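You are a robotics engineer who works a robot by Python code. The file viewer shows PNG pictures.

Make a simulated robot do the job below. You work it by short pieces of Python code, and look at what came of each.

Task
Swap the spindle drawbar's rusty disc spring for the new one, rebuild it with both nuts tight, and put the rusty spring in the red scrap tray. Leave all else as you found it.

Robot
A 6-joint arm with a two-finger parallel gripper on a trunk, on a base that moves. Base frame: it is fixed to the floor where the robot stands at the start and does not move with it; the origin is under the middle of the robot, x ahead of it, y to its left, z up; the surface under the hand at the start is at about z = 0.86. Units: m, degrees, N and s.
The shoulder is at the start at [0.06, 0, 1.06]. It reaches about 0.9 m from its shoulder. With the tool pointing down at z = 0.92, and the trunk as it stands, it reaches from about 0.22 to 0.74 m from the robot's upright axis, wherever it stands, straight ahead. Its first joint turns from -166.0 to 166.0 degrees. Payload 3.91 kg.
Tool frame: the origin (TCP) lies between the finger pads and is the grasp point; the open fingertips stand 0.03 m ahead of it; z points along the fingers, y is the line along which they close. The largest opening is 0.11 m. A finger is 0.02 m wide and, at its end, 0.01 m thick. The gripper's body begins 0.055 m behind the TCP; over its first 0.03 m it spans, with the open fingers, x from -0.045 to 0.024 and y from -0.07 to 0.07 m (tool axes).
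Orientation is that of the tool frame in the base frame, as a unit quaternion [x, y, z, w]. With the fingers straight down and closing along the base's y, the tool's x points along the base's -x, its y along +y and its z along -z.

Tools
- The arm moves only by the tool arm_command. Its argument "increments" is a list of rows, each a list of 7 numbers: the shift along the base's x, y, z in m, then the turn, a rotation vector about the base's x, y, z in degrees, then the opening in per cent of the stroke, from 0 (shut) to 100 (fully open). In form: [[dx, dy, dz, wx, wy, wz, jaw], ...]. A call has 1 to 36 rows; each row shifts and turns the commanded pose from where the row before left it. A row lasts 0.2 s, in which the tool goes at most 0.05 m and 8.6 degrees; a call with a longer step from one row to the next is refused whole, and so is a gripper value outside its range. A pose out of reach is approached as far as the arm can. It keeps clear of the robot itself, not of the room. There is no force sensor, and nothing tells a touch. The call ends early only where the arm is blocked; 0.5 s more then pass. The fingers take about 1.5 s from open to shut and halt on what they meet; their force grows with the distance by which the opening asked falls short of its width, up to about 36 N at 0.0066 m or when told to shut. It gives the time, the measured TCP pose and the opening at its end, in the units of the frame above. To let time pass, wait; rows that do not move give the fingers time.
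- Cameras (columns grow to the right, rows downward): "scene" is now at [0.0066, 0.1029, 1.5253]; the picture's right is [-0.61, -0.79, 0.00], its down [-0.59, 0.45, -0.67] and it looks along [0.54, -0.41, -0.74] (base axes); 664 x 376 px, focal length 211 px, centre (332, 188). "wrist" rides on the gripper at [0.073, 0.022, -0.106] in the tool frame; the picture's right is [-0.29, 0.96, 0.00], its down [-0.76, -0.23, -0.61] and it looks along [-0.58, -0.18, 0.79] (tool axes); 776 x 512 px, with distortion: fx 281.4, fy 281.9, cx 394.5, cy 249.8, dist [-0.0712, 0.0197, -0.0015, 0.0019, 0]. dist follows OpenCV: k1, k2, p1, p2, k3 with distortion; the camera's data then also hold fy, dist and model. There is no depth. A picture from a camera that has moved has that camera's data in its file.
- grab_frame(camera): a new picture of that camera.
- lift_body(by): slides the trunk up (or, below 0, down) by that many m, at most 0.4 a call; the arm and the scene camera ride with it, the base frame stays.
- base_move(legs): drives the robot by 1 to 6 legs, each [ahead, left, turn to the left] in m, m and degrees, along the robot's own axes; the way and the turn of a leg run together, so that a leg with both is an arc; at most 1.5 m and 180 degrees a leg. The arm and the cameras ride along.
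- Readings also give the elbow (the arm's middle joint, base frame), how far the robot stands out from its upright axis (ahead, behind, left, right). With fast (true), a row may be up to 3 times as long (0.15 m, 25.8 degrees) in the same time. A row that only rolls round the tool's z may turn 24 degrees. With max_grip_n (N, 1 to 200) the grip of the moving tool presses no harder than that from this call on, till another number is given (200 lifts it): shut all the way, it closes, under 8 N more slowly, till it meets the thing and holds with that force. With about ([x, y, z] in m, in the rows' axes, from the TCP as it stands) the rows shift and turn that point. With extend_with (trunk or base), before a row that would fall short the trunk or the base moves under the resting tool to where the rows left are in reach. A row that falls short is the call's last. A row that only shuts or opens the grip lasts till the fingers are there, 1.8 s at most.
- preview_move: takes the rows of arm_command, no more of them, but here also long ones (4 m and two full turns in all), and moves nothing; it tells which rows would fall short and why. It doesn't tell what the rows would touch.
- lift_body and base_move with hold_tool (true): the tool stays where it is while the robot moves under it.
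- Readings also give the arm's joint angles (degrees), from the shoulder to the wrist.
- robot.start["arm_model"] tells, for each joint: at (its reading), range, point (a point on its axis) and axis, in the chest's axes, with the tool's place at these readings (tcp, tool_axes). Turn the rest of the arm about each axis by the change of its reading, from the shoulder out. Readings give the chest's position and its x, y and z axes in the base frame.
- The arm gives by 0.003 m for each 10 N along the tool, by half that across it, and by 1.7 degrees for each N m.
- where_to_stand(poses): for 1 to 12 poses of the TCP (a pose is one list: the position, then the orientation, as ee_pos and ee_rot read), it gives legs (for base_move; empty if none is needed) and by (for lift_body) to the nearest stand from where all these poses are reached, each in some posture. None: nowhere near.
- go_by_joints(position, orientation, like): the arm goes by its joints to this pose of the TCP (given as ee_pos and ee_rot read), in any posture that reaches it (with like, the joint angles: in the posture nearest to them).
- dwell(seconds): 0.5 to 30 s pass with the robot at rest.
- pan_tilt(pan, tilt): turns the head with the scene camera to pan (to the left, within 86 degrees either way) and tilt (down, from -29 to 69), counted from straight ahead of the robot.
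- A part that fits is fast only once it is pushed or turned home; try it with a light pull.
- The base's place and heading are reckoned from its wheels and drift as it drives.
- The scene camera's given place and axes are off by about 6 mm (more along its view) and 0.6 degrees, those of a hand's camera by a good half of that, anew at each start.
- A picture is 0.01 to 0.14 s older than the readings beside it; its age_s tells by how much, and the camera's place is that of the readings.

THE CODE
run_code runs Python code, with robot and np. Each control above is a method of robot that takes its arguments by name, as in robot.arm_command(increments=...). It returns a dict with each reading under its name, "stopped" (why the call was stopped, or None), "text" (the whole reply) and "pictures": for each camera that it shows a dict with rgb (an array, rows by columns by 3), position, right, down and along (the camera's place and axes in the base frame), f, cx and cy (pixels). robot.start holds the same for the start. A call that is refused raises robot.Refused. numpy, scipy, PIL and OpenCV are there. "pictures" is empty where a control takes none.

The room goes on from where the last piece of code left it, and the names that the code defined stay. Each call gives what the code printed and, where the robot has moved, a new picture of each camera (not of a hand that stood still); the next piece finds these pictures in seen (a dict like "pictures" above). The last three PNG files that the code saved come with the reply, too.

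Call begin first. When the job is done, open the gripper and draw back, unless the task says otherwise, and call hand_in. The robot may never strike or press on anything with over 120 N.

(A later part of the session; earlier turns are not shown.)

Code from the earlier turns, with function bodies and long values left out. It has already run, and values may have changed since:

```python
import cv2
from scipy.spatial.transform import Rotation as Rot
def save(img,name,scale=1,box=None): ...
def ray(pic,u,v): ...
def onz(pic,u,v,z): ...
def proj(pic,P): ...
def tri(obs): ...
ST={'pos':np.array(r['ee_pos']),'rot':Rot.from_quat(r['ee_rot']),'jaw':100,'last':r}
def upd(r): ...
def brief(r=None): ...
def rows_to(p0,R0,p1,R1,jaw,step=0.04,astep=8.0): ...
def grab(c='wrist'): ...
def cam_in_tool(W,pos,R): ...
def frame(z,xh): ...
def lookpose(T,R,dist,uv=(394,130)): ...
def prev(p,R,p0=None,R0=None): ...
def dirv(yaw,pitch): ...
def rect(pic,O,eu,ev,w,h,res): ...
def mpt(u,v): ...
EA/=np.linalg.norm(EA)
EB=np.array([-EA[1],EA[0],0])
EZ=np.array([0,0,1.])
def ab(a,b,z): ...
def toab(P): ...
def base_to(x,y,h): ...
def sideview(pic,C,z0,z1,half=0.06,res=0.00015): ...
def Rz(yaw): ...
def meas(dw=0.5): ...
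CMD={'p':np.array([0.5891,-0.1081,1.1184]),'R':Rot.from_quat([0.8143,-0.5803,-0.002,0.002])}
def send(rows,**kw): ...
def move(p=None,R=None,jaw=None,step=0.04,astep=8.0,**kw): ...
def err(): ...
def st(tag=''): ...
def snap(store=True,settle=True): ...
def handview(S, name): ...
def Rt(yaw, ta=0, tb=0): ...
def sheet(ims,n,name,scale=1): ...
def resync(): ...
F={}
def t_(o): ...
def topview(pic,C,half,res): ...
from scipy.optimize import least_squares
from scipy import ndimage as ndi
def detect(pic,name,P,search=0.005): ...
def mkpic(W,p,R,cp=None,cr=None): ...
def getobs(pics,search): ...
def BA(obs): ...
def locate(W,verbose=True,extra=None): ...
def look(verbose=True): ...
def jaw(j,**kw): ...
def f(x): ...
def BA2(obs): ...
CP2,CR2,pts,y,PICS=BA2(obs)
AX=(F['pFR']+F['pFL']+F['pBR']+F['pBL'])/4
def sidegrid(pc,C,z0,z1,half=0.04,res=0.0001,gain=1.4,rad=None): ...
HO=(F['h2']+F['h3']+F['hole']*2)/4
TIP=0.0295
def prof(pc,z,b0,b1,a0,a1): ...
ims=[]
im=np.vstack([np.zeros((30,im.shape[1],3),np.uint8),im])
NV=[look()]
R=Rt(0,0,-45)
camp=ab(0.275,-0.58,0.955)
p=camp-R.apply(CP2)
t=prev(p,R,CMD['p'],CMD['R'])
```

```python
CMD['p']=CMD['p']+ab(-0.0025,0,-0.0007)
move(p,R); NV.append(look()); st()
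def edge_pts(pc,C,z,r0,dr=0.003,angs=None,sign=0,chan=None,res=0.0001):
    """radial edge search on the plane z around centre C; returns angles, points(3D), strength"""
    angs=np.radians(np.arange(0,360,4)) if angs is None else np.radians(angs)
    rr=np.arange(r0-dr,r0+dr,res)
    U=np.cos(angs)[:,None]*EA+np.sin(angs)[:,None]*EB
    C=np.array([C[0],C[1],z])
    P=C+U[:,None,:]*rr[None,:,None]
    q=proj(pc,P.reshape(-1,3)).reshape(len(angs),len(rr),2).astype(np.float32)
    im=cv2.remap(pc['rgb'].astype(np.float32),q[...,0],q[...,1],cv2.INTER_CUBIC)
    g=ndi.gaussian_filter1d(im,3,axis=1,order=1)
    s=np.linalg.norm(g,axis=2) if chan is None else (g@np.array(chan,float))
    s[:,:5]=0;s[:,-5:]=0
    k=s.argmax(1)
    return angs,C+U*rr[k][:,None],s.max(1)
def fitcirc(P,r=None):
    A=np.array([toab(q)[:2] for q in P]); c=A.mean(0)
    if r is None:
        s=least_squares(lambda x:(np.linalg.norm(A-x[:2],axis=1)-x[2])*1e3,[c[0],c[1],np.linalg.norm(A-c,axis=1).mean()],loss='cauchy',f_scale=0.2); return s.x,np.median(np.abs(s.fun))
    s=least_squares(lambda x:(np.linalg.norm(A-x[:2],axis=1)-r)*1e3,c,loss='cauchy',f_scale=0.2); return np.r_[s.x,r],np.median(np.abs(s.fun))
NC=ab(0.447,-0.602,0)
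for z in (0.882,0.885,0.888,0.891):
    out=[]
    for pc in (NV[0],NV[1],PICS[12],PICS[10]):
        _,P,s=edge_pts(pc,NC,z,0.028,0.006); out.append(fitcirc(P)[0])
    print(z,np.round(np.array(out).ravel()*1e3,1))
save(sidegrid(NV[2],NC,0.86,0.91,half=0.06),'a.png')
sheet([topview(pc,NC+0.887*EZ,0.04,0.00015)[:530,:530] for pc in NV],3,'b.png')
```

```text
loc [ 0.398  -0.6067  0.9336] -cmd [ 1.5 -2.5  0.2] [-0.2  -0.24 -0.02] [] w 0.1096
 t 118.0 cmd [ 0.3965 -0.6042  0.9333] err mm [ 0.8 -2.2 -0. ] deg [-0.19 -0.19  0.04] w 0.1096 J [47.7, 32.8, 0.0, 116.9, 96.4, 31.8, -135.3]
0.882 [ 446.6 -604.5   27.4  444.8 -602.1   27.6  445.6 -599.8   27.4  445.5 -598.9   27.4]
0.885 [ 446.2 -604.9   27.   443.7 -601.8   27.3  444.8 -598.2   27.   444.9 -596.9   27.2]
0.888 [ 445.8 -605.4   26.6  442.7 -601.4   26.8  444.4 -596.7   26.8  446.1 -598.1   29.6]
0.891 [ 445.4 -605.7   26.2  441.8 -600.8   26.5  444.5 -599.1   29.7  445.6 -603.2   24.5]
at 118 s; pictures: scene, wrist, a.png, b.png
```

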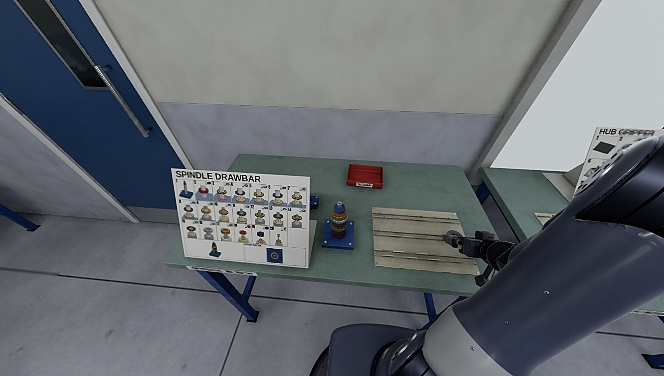

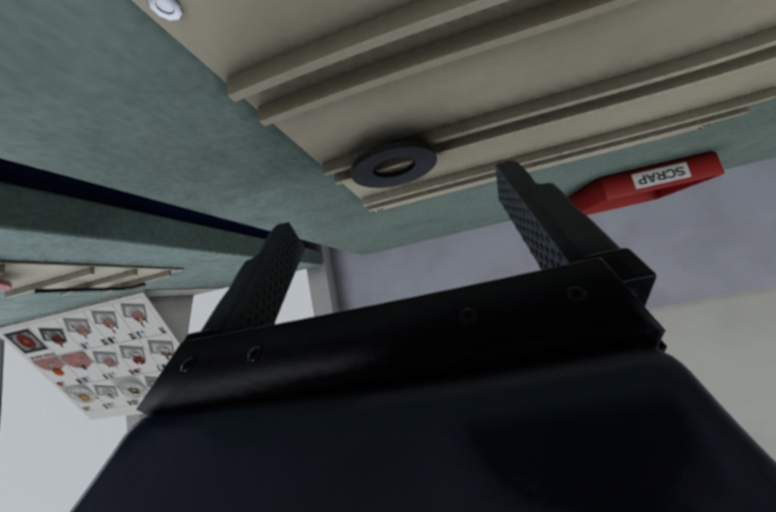

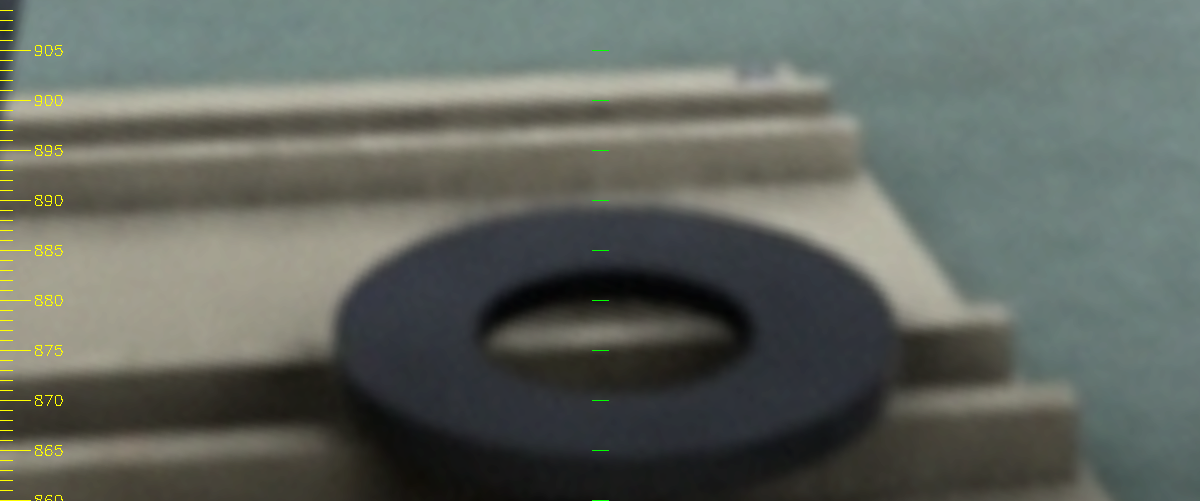

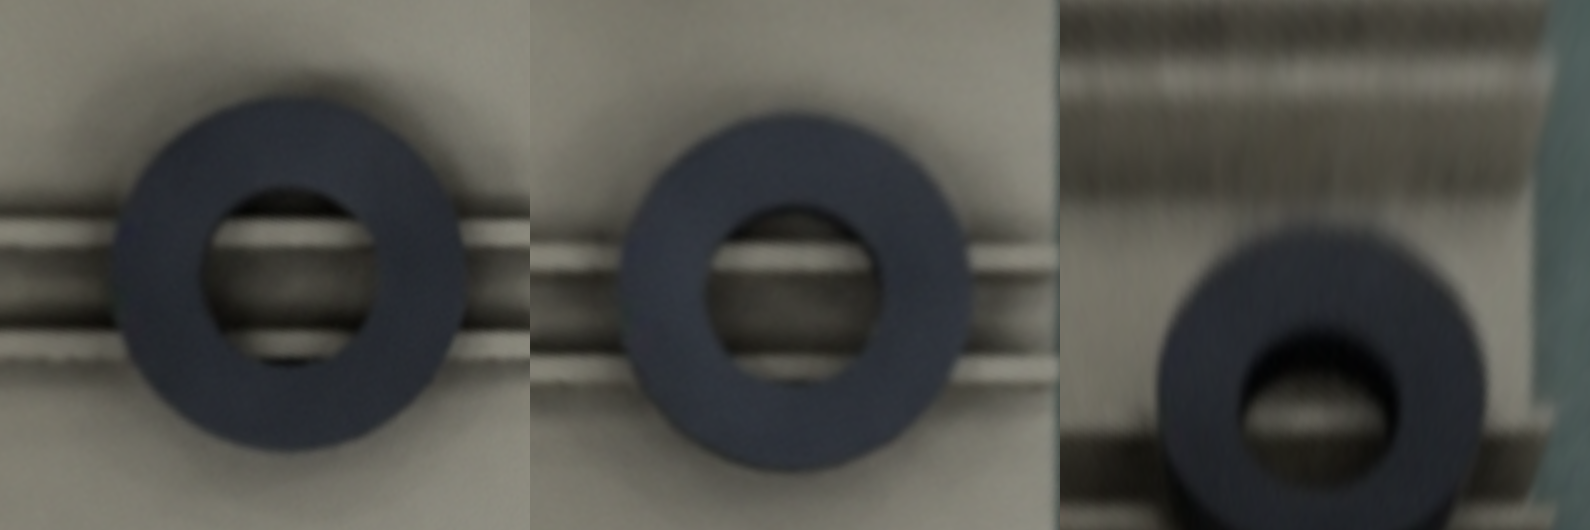

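```python
move(CMD['p']+ab(0,0,0.08)); move(ab(0.45,-0.50,1.08),Rz(0)); move(ab(0.46,-0.30,1.20),Rz(45))
move(ab(0.44,-0.24,1.21),Rz(45)); M1=look(); st()
save(M1['rgb'],'a.png',2,(300,0,776,340))
AM=robot.start['arm_model']
def fk(J,r=None):
    r=r or ST['last']
    T=np.eye(4); pts=[]
    for j in range(7):
        pt=np.array(AM['point'][j]); ax=np.array(AM['axis'][j]); pts.append(T[:3,:3]@pt+T[:3,3])
        if np.linalg.norm(ax)<0.5: continue
        Rm=Rot.from_rotvec(ax/np.linalg.norm(ax)*np.radians(J[j]-AM['at'][j])).as_matrix()
        Tj=np.eye(4);Tj[:3,:3]=Rm;Tj[:3,3]=pt-Rm@pt; T=T@Tj
    tcp=T[:3,:3]@np.array(AM['tcp'])+T[:3,3]; Rt_=T[:3,:3]@np.array(AM['tool_axes']).T
    C=np.array(r['chest axes']).T; c=np.array(r['chest position'])
    return [C@q+c for q in pts],C@tcp+c,Rot.from_matrix(C@Rt_)
def ik(p,R,J0=None):
    J0=np.array(ST['last']['joint angles'] if J0 is None else J0)
    def f(J):
        _,t,Rr=fk(J); return np.r_[(t-p)*1e3,(Rr*R.inv()).as_rotvec(degrees=True)*3,J[2]]
    s=least_squares(f,J0); return s.x,s.cost
pts,t,Rr=fk(ST['last']['joint angles']); print([toab(q) for q in pts],toab(t))
```

```text
loc [ 0.4404 -0.2381  1.2097] -cmd [ 0.4  1.9 -0.3] [ 0.09 -0.05  0.3 ] ['pFR', 'pFL', 'pBR', 'hole', 'tBR', 'h1', 'h2', 'h3', 'h4'] w 0.1096
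 t 124.3 cmd [ 0.44 -0.24  1.21] err mm [-0.3  1.8 -1.5] deg [ 0.03 -0.11  0.35] w 0.1096 J [-18.1, 18.0, 0.0, 67.1, 0.1, 94.8, -27.2]
[array([ 0.0385, -0.3709,  0.895 ]), array([ 0.0384, -0.3708,  1.0606]), array([ 0.0705, -0.3603,  1.1644]), array([ 0.1183, -0.3447,  1.416 ]), array([ 0.2225, -0.3105,  1.3952]), array([ 0.4388, -0.2397,  1.4147]), array([ 0.439 , -0.2395,  1.3447])] [ 0.4391 -0.2393  1.2097]
at 124 s; pictures: scene, wrist, a.png
```

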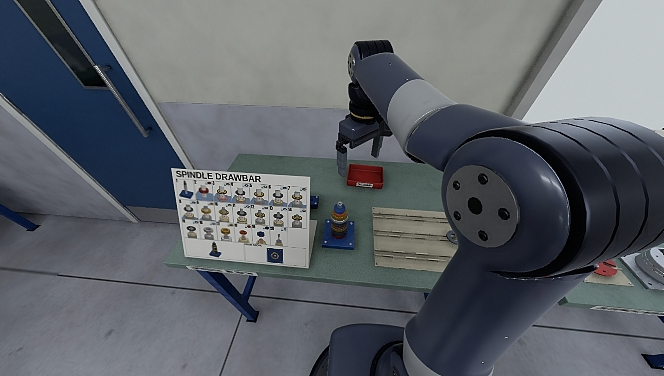

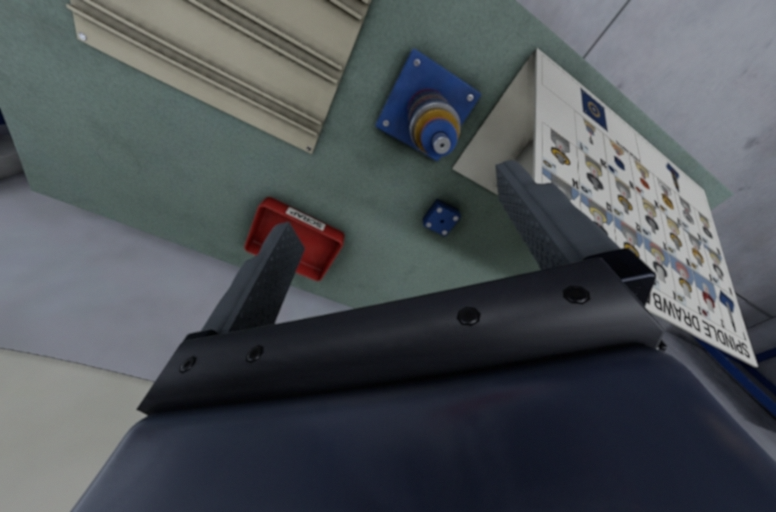

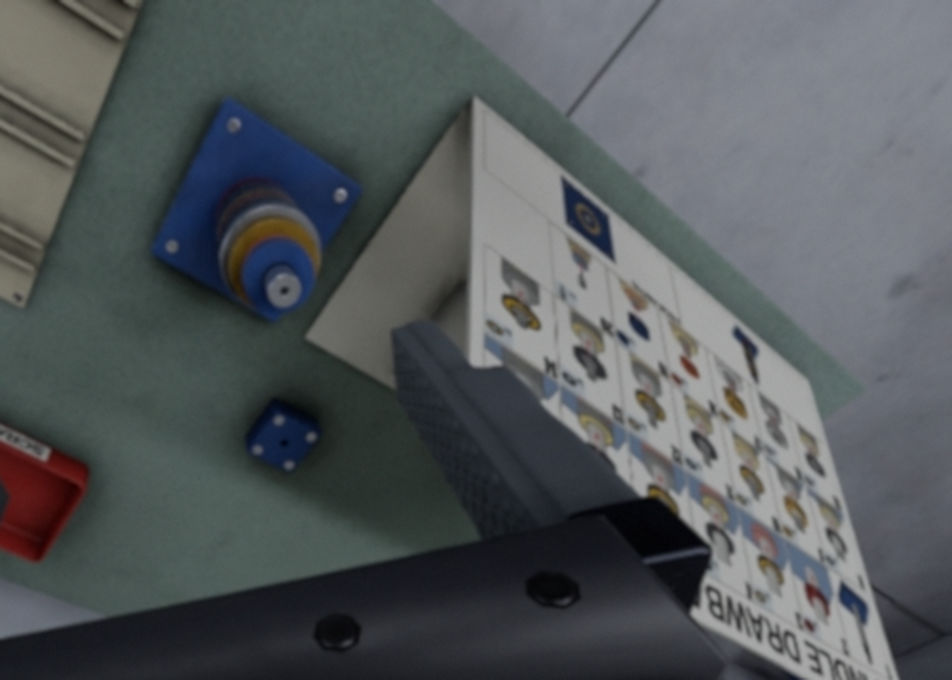

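```python
move(ab(0.50,-0.22,1.21),Rz(90)); M2=look()
move(ab(0.44,-0.19,1.22),Rz(0)); M3=look()
save(M2['rgb'],'a.png',2,(300,0,776,340));save(M3['rgb'],'b.png',2,(300,0,776,340))
print(toab(tri([(M1,537.5,48),(PICS[2],604,103)])[0]))
```

```text
loc [ 0.5005 -0.2183  1.2108] -cmd [0.5 1.7 0.8] [-0.05  0.06  0.17] ['pFR', 'pBR', 'pBL', 'hole', 'tBL', 'h1', 'h2', 'h3', 'h4'] w 0.1096
loc [ 0.4413 -0.189   1.2199] -cmd [ 1.3  1.  -0.1] [-0.07  0.04 -0.11] ['pFR', 'pFL', 'pBR', 'pBL', 'hole', 'tFL', 'h2', 'h3', 'h4'] w 0.1096
[ 0.2908 -0.1022  0.8636]
at 130 s; pictures: scene, wrist, a.png, b.png
```

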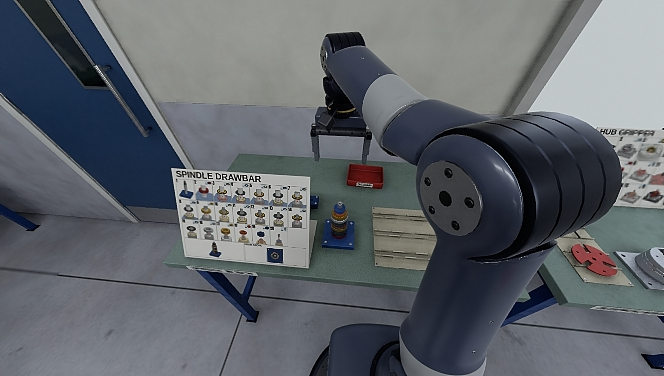

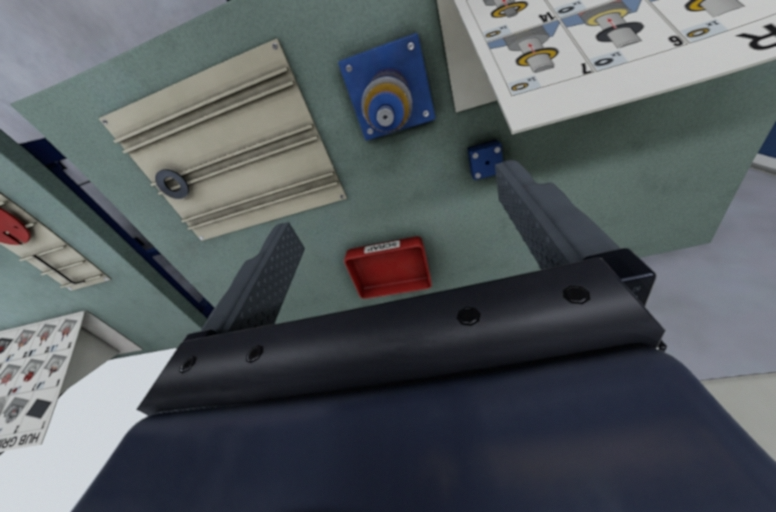

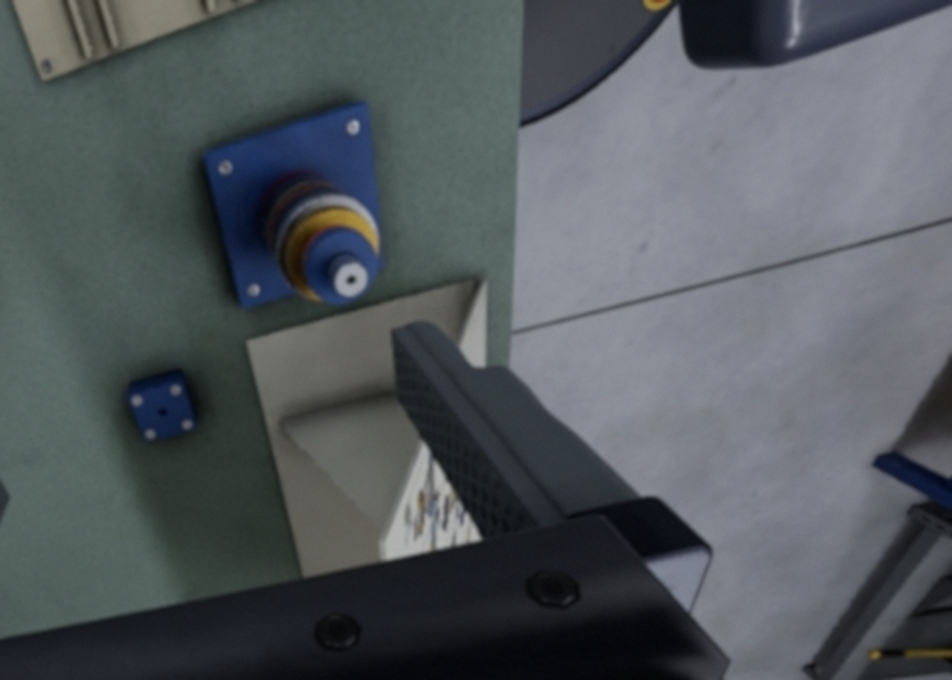

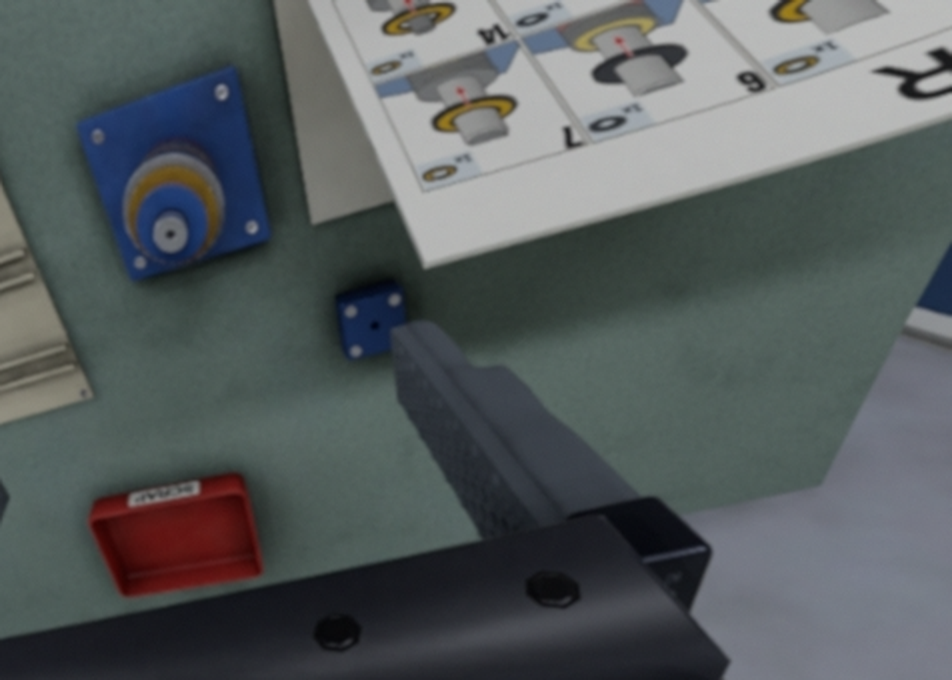

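```python
MTR,e=tri([(M2,491,272.5),(M3,512,134),(PICS[0],597,168)]); print(toab(MTR),e)
MBR=ab(0.2908,-0.1022,0.8636)
uu,vv=np.meshgrid(np.linspace(0,0.43,44),np.linspace(0,1,32))
MAN=(MBR+vv.reshape(-1,1)*(MTR-MBR)+uu.reshape(-1,1)*EB)
def segd(P,A,B):
    t=np.clip((P-A)@(B-A)/((B-A)@(B-A)),0,1); return np.linalg.norm(P-A-t[:,None]*(B-A),axis=1).min()
def clear(p,R):
    J,c=ik(p,R); pts,t,_=fk(J)
    fore=segd(MAN,pts[4],pts[5]); hand=segd(MAN,pts[5],t); cam=np.linalg.norm(MAN-(p+R.apply(CP2)),axis=1).min()
    return np.round(J,1),round(c,3),'fore',round(fore,3),'hand',round(hand,3),'cam',round(cam,3)
for tilt in (0,15,25,35):
    R=Rt(90,tilt,0); g=HO+EZ*0.896; p=g-R.apply([0,0,0.02]); print(tilt,clear(p,R))
for yaw in (0,90,170):
    print(yaw,clear(AX+EZ*1.012,Rz(yaw)),clear(AX+EZ*0.972,Rz(yaw)))
```

```text
[ 0.4423 -0.1049  1.1275] [array([ 0.1, -0.6]), array([ 0.2, -0.4]), array([0.6, 0.6])]
0 (array([-29.5,  60.5,  -0. ,  49.9,   0. ,  69.7, -60.5]), np.float64(0.0), 'fore', np.float64(0.049), 'hand', np.float64(0.124), 'cam', np.float64(0.146))
15 (array([-24.5,  57. ,  -0. ,  58.2,  15.9,  59.4, -73. ]), np.float64(0.0), 'fore', np.float64(0.08), 'hand', np.float64(0.127), 'cam', np.float64(0.167))
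25 (array([-21.1,  56.2,   0. ,  62.6,  28.7,  55.3, -84.2]), np.float64(0.0), 'fore', np.float64(0.104), 'hand', np.float64(0.141), 'cam', np.float64(0.182))
35 (array([-17.8,  56.5,  -0. ,  65.9,  42.5,  54. , -96.9]), np.float64(0.0), 'fore', np.float64(0.129), 'hand', np.float64(0.163), 'cam', np.float64(0.197))
0 (array([-24.7,  27.5,  -0. ,  89.7,   0. ,  62.8,  24.8]), np.float64(0.0), 'fore', np.float64(0.126), 'hand', np.float64(0.087), 'cam', np.float64(0.094)) (array([-24.7,  31.2,  -0. ,  92.3,   0. ,  56.5,  24.8]), np.float64(0.0), 'fore', np.float64(0.102), 'hand', np.float64(0.088), 'cam', np.float64(0.08))
90 (array([-24.7,  27.4,  -0. ,  89.8,   0. ,  62.8, -65.2]), np.float64(0.0), 'fore', np.float64(0.126), 'hand', np.float64(0.087), 'cam', np.float64(0.161)) (array([-24.7,  31.2,   0. ,  92.3,   0. ,  56.5, -65.2]), np.float64(0.0), 'fore', np.float64(0.102), 'hand', np.float64(0.087), 'cam', np.float64(0.159))
170 (array([ -24.7,   27.4,   -0. ,   89.8,    0. ,   62.8, -145.3]), np.float64(0.0), 'fore', np.float64(0.126), 'hand', np.float64(0.088), 'cam', np.float64(0.133)) (array([ -24.7,   31.1,    0. ,   92.3,    0. ,   56.5, -145.3]), np.float64(0.0), 'fore', np.float64(0.102), 'hand', np.float64(0.088), 'cam', np.float64(0.142))
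at 130 s; pictures: none, as the robot has not moved
```

```python
BIAS={'p':np.zeros(3)}
def servo(p,R,n=4,tol=0.00035,rtol=0.2,verbose=True,zfree=False):
    for i in range(n+1):
        pc=look(False)
        # error at the fingertip
        tip=np.array([0,0,TIP])
        e=(p+R.apply(tip))-(pc['p']+pc['R'].apply(tip)); w=(R*pc['R'].inv())
        if zfree: e[2]=0
        wd=np.degrees(w.magnitude())
        if verbose: print('  servo',i,np.round(toab(e)*1e3,2),np.round(toab(w.as_rotvec(degrees=True)),2),pc['nobs'])
        if (np.linalg.norm(e)<tol and wd<rtol*2) or i==n: break
        if wd<rtol*2: w=Rot.identity()
        Rn=w*CMD['R']; pn=CMD['p']+CMD['R'].apply(tip)+e-Rn.apply(tip)
        move(pn,Rn)
    return pc
RP=Rt(90,25,0); GT=np.array([0.004,0,TIP])
def pinpose(C,zhead_bottom): return np.array([C[0],C[1],zhead_bottom+0.004])-RP.apply(GT)
pg=pinpose(AX,1.021); print(toab(pg),toab(RP.apply([1,0,0])))
move(ab(0.43,-0.27,1.16),Rz(45),jaw=35); move(pg+EZ*0.06,RP); move(pg+EZ*0.02)
pc=servo(pg+EZ*0.02,RP)
move(CMD['p']-EZ*0.02,step=0.01)
pc=servo(pg,RP)
def crop(pc,name,box=(270,110,530,310),s=5,gain=1.3,over=None):
    im=cv2.resize(pc['rgb'][box[1]:box[3],box[0]:box[2]],None,fx=s,fy=s,interpolation=cv2.INTER_CUBIC)
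    im=np.clip(im.astype(float)*gain,0,255).astype(np.uint8)
    for P,col in (over or []):
        q=(proj(pc,P)-[box[0],box[1]]+0.5)*s-0.5
        cv2.polylines(im,[np.round(q*16).astype(np.int32)],False,col,1,cv2.LINE_AA,4)
    if name: save(im,name)
    return im
def circ(C,z,r):
    t=np.linspace(0,2*np.pi,73)[:,None]; return np.array([C[0],C[1],z])+r*(np.cos(t)*EA+np.sin(t)*EB)
crop(pc,'a.png',over=[(circ(AX,1.039,0.0075),(255,0,0)),(circ(AX,1.019,0.018),(255,0,0))]);
```

```text
[ 0.4256 -0.2009  1.0534] [ 0.0001 -0.9063 -0.4226]
  servo 0 [-0.59 -1.61 -0.29] [-0.28  0.28  0.06] 4
  servo 1 [-0.17 -0.1  -0.04] [-0.19 -0.25  0.07] 4
  servo 0 [-0.51  0.77  0.91] [-0.13 -0.29  0.05] 5
  servo 1 [0.07 0.31 0.61] [-0.22 -0.24  0.09] 5
  servo 2 [-0.27  0.05 -0.29] [-0.23 -0.24  0.06] 5
  servo 3 [-0.27  0.03 -0.27] [-0.22 -0.24  0.06] 5
  servo 4 [-0.28  0.04 -0.28] [-0.22 -0.24  0.06] 5
at 141 s; pictures: scene, wrist, a.png
```

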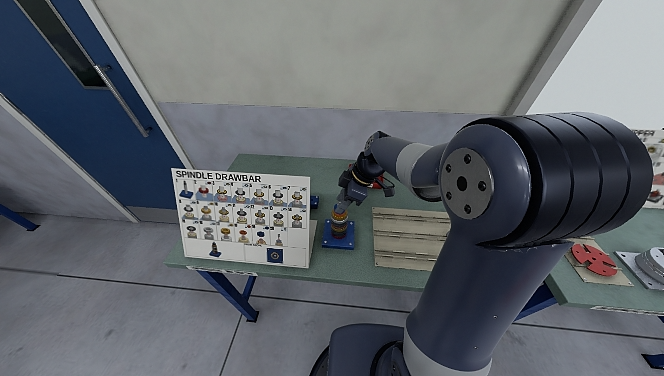

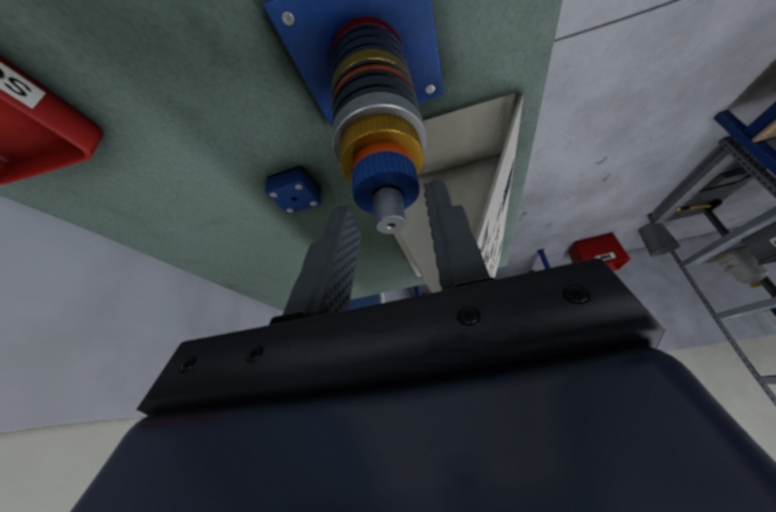

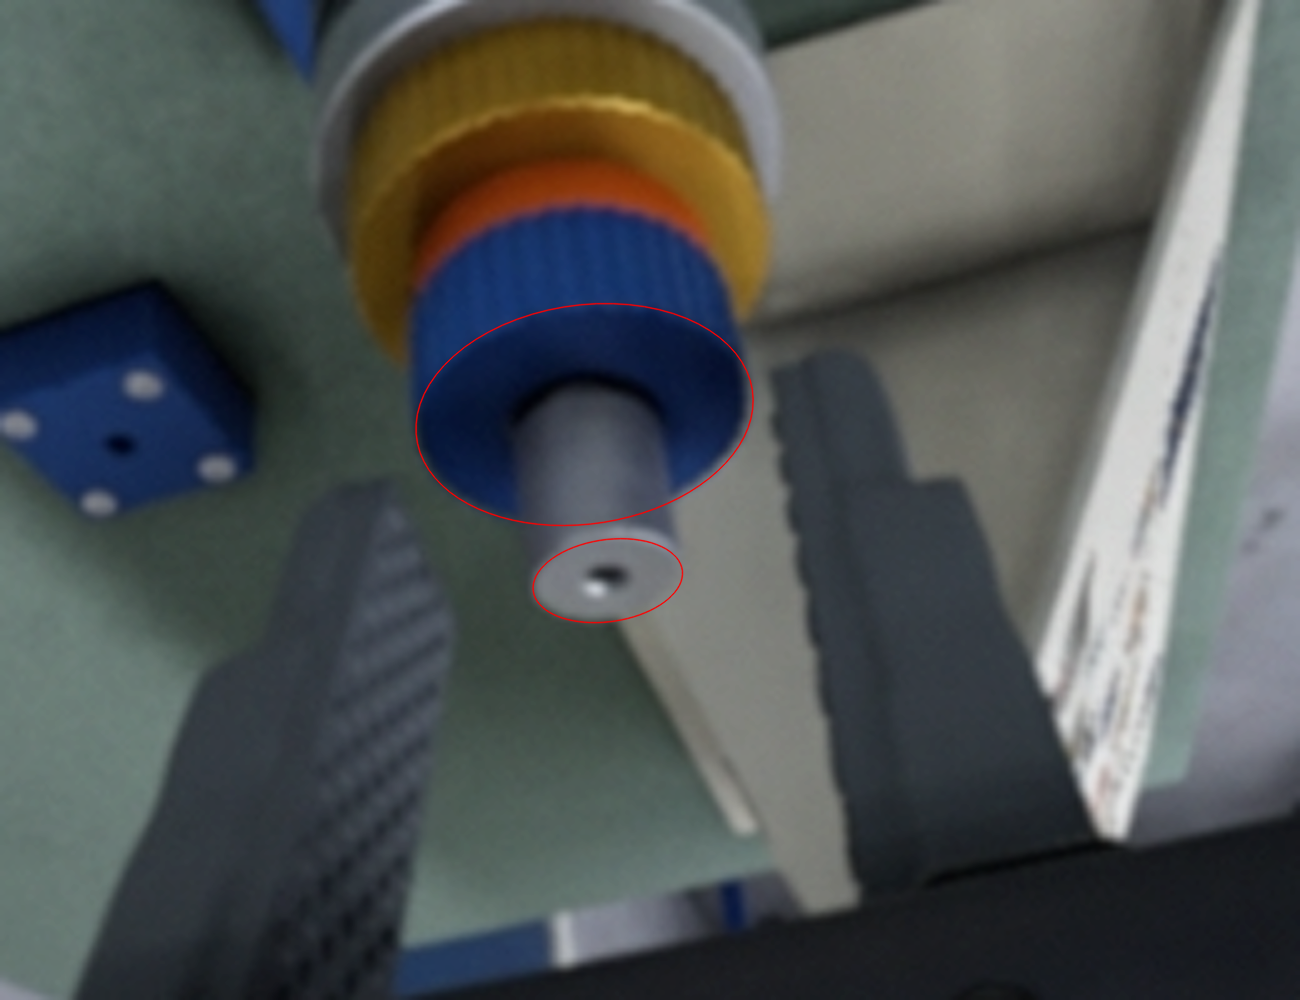

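```python
jaw(0,max_grip_n=25); G0=look(); st()
move(CMD['p']+EZ*0.004,step=0.002); G1=look(); st()
def pinover(pc,Gref,zb=1.021,L=0.018):
    # pin as fixed in the tool since Gref
    def tr(P): return pc['p']+pc['R'].apply(Gref['R'].inv().apply(P-Gref['p']))
    return [(tr(circ(AX,zb+0.018,0.0075)),(255,0,0)),(tr(circ(AX,zb,0.0075)),(255,0,0)),(tr(circ(AX,zb-L,0.003)),(0,255,0))]
a=crop(G0,None,(320,130,460,270),6,over=pinover(G0,G0)); b=crop(G1,None,(320,130,460,270),6,over=pinover(G1,G0)); sheet([a,b],2,'a.png')
```

```text
loc [ 0.4258 -0.2005  1.0536] -cmd [ 1.6  0.7 -0.5] [-0.02 -0.08 -0.16] ['pFL', 'pBR', 'hole', 'h2', 'h4'] w 0.0143
 t 142.4 cmd [ 0.4242 -0.2013  1.0542] err mm [ 1.9  0.8 -0.8] deg [-0.09 -0.13 -0.11] w 0.0143 J [-12.2, 21.3, 0.0, 93.8, 27.5, 62.3, -90.1]
loc [ 0.426  -0.2005  1.0551] -cmd [ 1.8  0.8 -3.1] [-0.22  0.09 -0.17] ['pFL', 'pBR', 'hole', 'h2', 'h4'] w 0.0143
 t 143.8 cmd [ 0.4242 -0.2013  1.0582] err mm [ 1.8  0.7 -3. ] deg [-0.25 -0.1  -0.11] w 0.0143 J [-12.3, 21.2, 0.0, 93.6, 27.2, 62.6, -89.7]
at 144 s; pictures: scene, wrist, a.png
```

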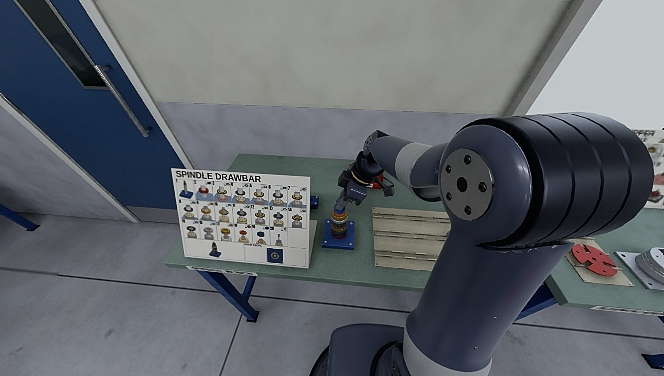

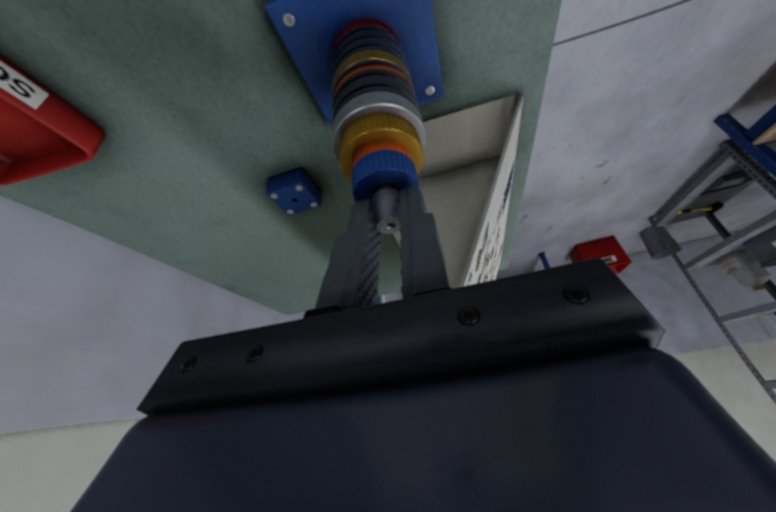

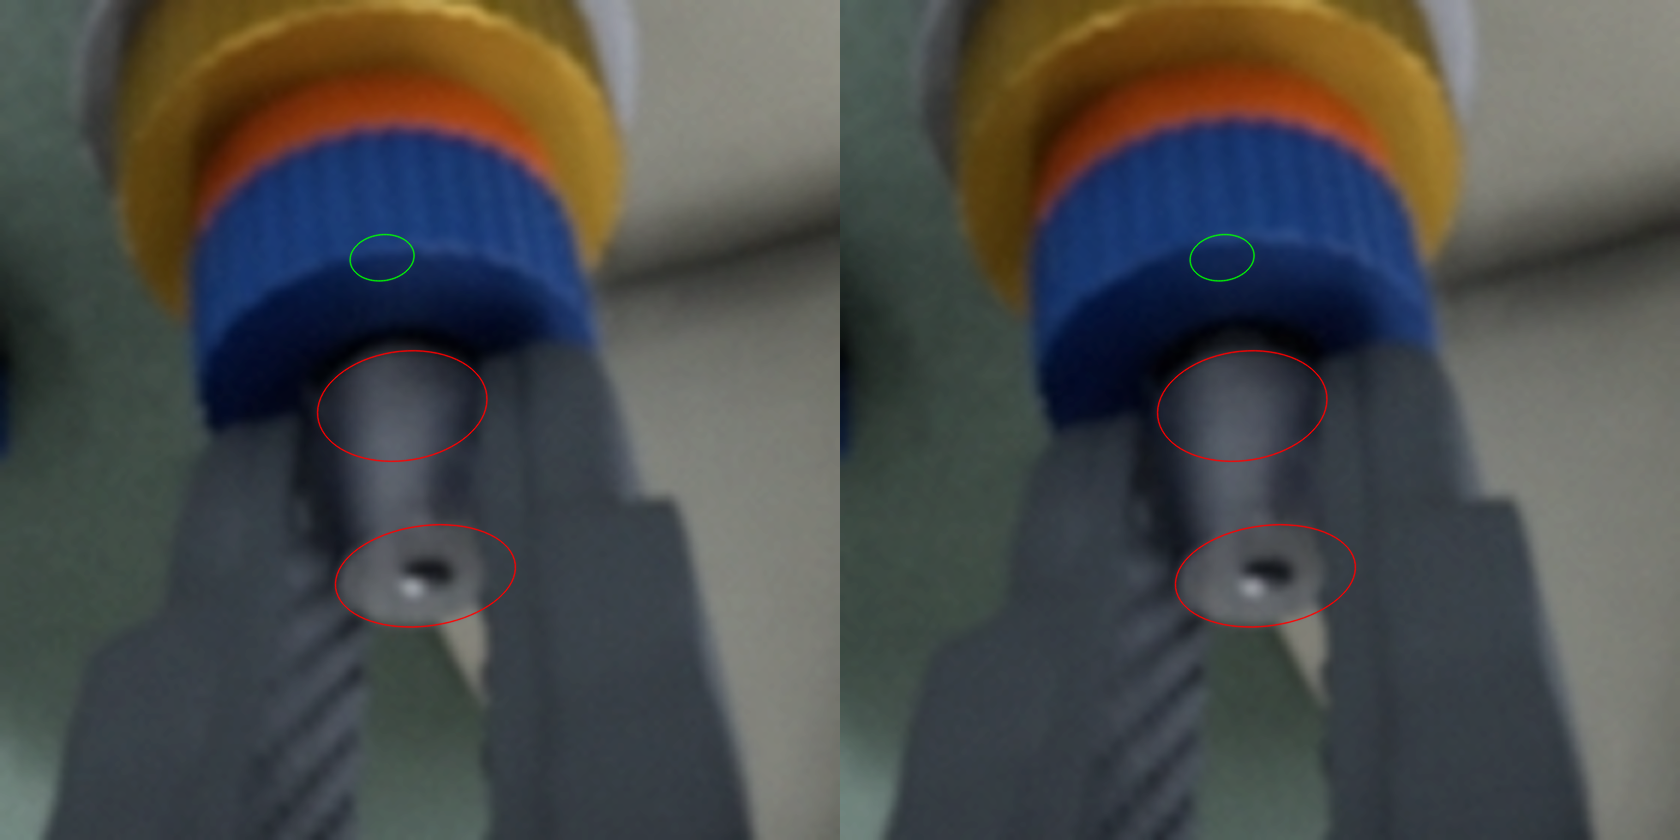

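```python
move(CMD['p']+EZ*0.004,step=0.002); G2=look(); st()
a=crop(G1,None,(320,130,460,270),6,over=pinover(G1,G0)); b=crop(G2,None,(320,130,460,270),6,over=pinover(G2,G0)); sheet([a,b],2,'a.png')
```

```text
loc [ 0.4259 -0.2     1.0616] -cmd [ 1.7  1.2 -0.6] [-0.31 -0.05 -0.17] ['pFL', 'pBR', 'hole', 'h2', 'h4'] w 0.0143
 t 145.3 cmd [ 0.4242 -0.2013  1.0622] err mm [ 1.6  1.  -0.7] deg [-0.26 -0.08 -0.2 ] w 0.0143 J [-12.4, 20.7, 0.0, 93.0, 26.9, 63.5, -89.1]
at 145 s; pictures: scene, wrist, a.png
```

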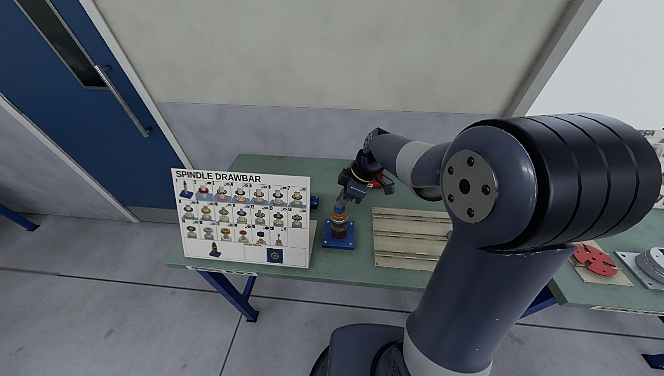

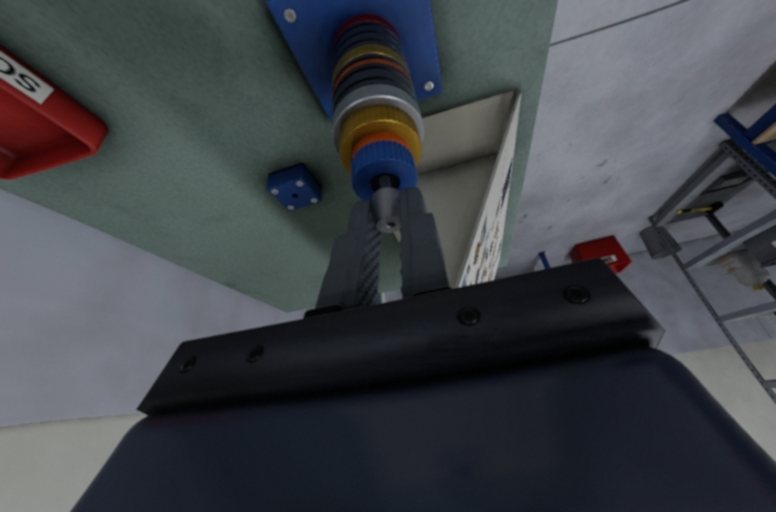

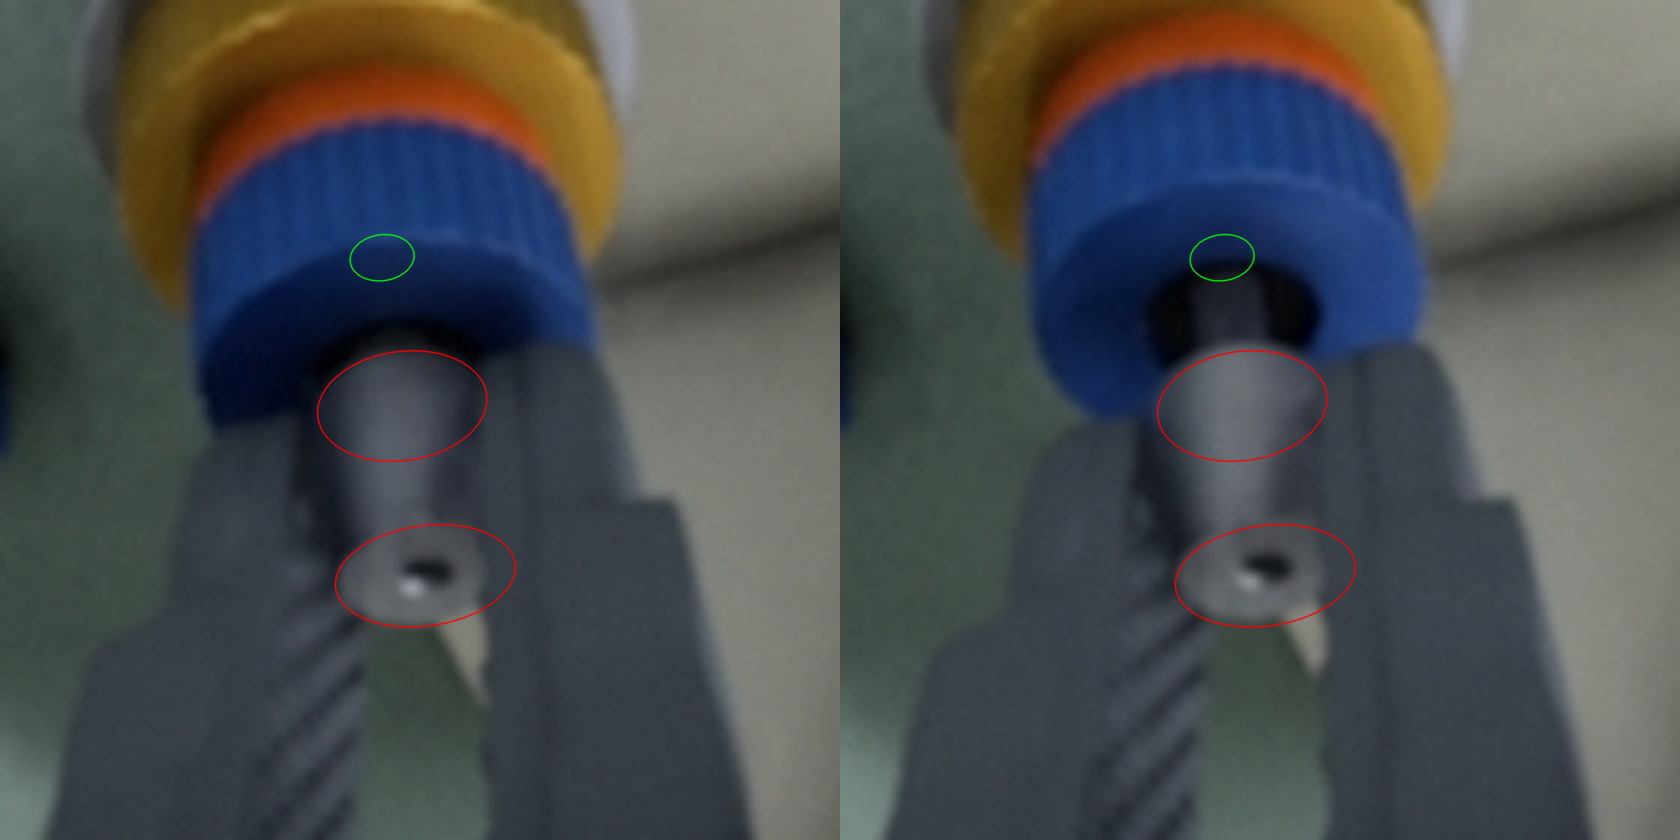

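```python
move(CMD['p']+EZ*0.012,step=0.004); G3=look()
move(CMD['p']+EZ*0.025,step=0.01); G4=look()
move(CMD['p']+ab(0.06,-0.02,0),step=0.02); G5=look()
sheet([crop(g,None,(330,120,440,250),5,over=pinover(g,G0,1.0205)) for g in (G3,G4,G5)],3,'a.png')
```

```text
loc [ 0.4252 -0.2004  1.0728] -cmd [ 1.   0.9 -1.4] [-0.07  0.06 -0.17] ['pFL', 'pBR', 'hole', 'h2', 'h4'] w 0.0143
loc [ 0.4251 -0.1998  1.0971] -cmd [ 0.9  1.5 -2. ] [-0.1   0.07 -0.18] ['pFL', 'hole', 'h2', 'h4'] w 0.0142
loc [ 0.4844 -0.2202  1.0996] -cmd [0.2 1.1 0.4] [-0.05  0.11 -0.14] ['pBL', 'hole', 'h2', 'h4'] w 0.0142
at 151 s; pictures: scene, wrist, a.png
```

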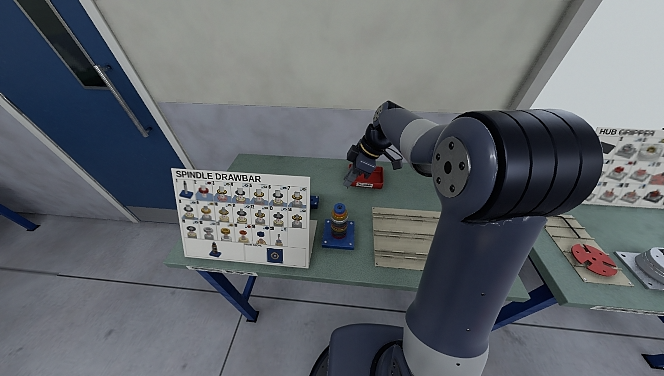

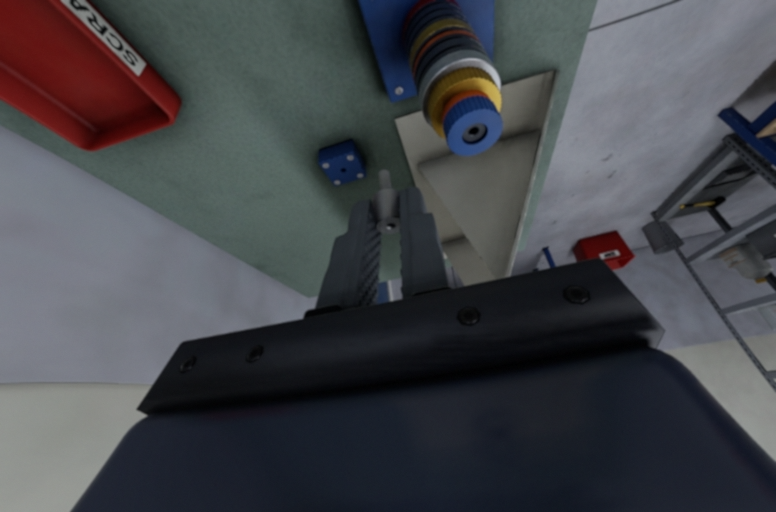

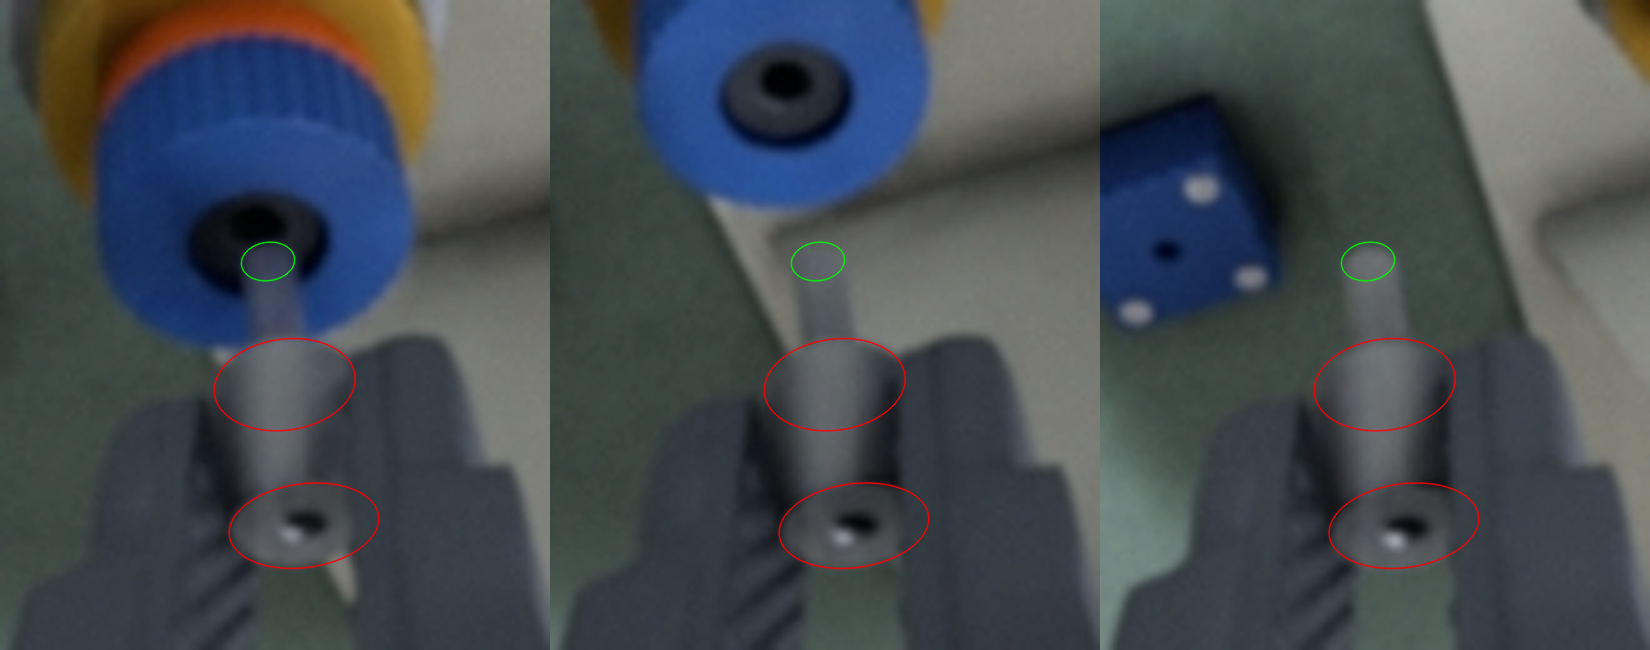

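```python
def pinat(C,zb,Gref,Cref=None,zref=1.0205):
    Cref=AX if Cref is None else Cref
    return Gref['p']+np.array([C[0]-Cref[0],C[1]-Cref[1],zb-zref])
ph=pinat(HO,0.885+0.017+0.005,G0)
move(np.r_[ph[:2],CMD['p'][2]]+ab(0,-0.05,0)); move(ph+ab(0,-0.01,0.06)); st()
move(ph+EZ*0.01,step=0.02)
pc=servo(ph,G0['R'],n=5,tol=0.0003)
st()
crop(pc,'a.png',(320,110,460,250),7,over=pinover(pc,G0,1.0205,0.017)+[(circ(HO,0.885,0.0035),(255,255,0))]);
```

```text
t 153.8 cmd [ 0.5664 -0.0902  1.0001] err mm [ 1.5  3.7 -2.7] deg [ 0.14 -0.26 -0.05] w 0.0143 J [-20.4, 49.0, 0.0, 59.9, 26.0, 64.3, -79.7]
  servo 0 [-1.47 -2.12 -7.06] [-0.16  0.06 -0.1 ] 4
  servo 1 [ 0.38  0.19 -0.82] [-0.27  0.05 -0.06] 4
  servo 2 [-0.75  0.44  0.09] [-0.21  0.05 -0.03] 4
  servo 3 [ 0.53 -0.2  -0.85] [-0.21  0.16 -0.14] 4
  servo 4 [ 0.35  0.02 -0.41] [-0.21  0.16 -0.14] 4
  servo 5 [-0.81  0.17 -0.15] [-0.2   0.09 -0.04] 4
 t 160.1 cmd [ 0.5655 -0.0819  0.9411] err mm [ 2.8  1.2 -0.5] deg [ 0.14 -0.26 -0.05] w 0.0143 J [-21.0, 53.7, 0.0, 62.0, 27.7, 58.1, -82.5]
at 160 s; pictures: scene, wrist, a.png
```

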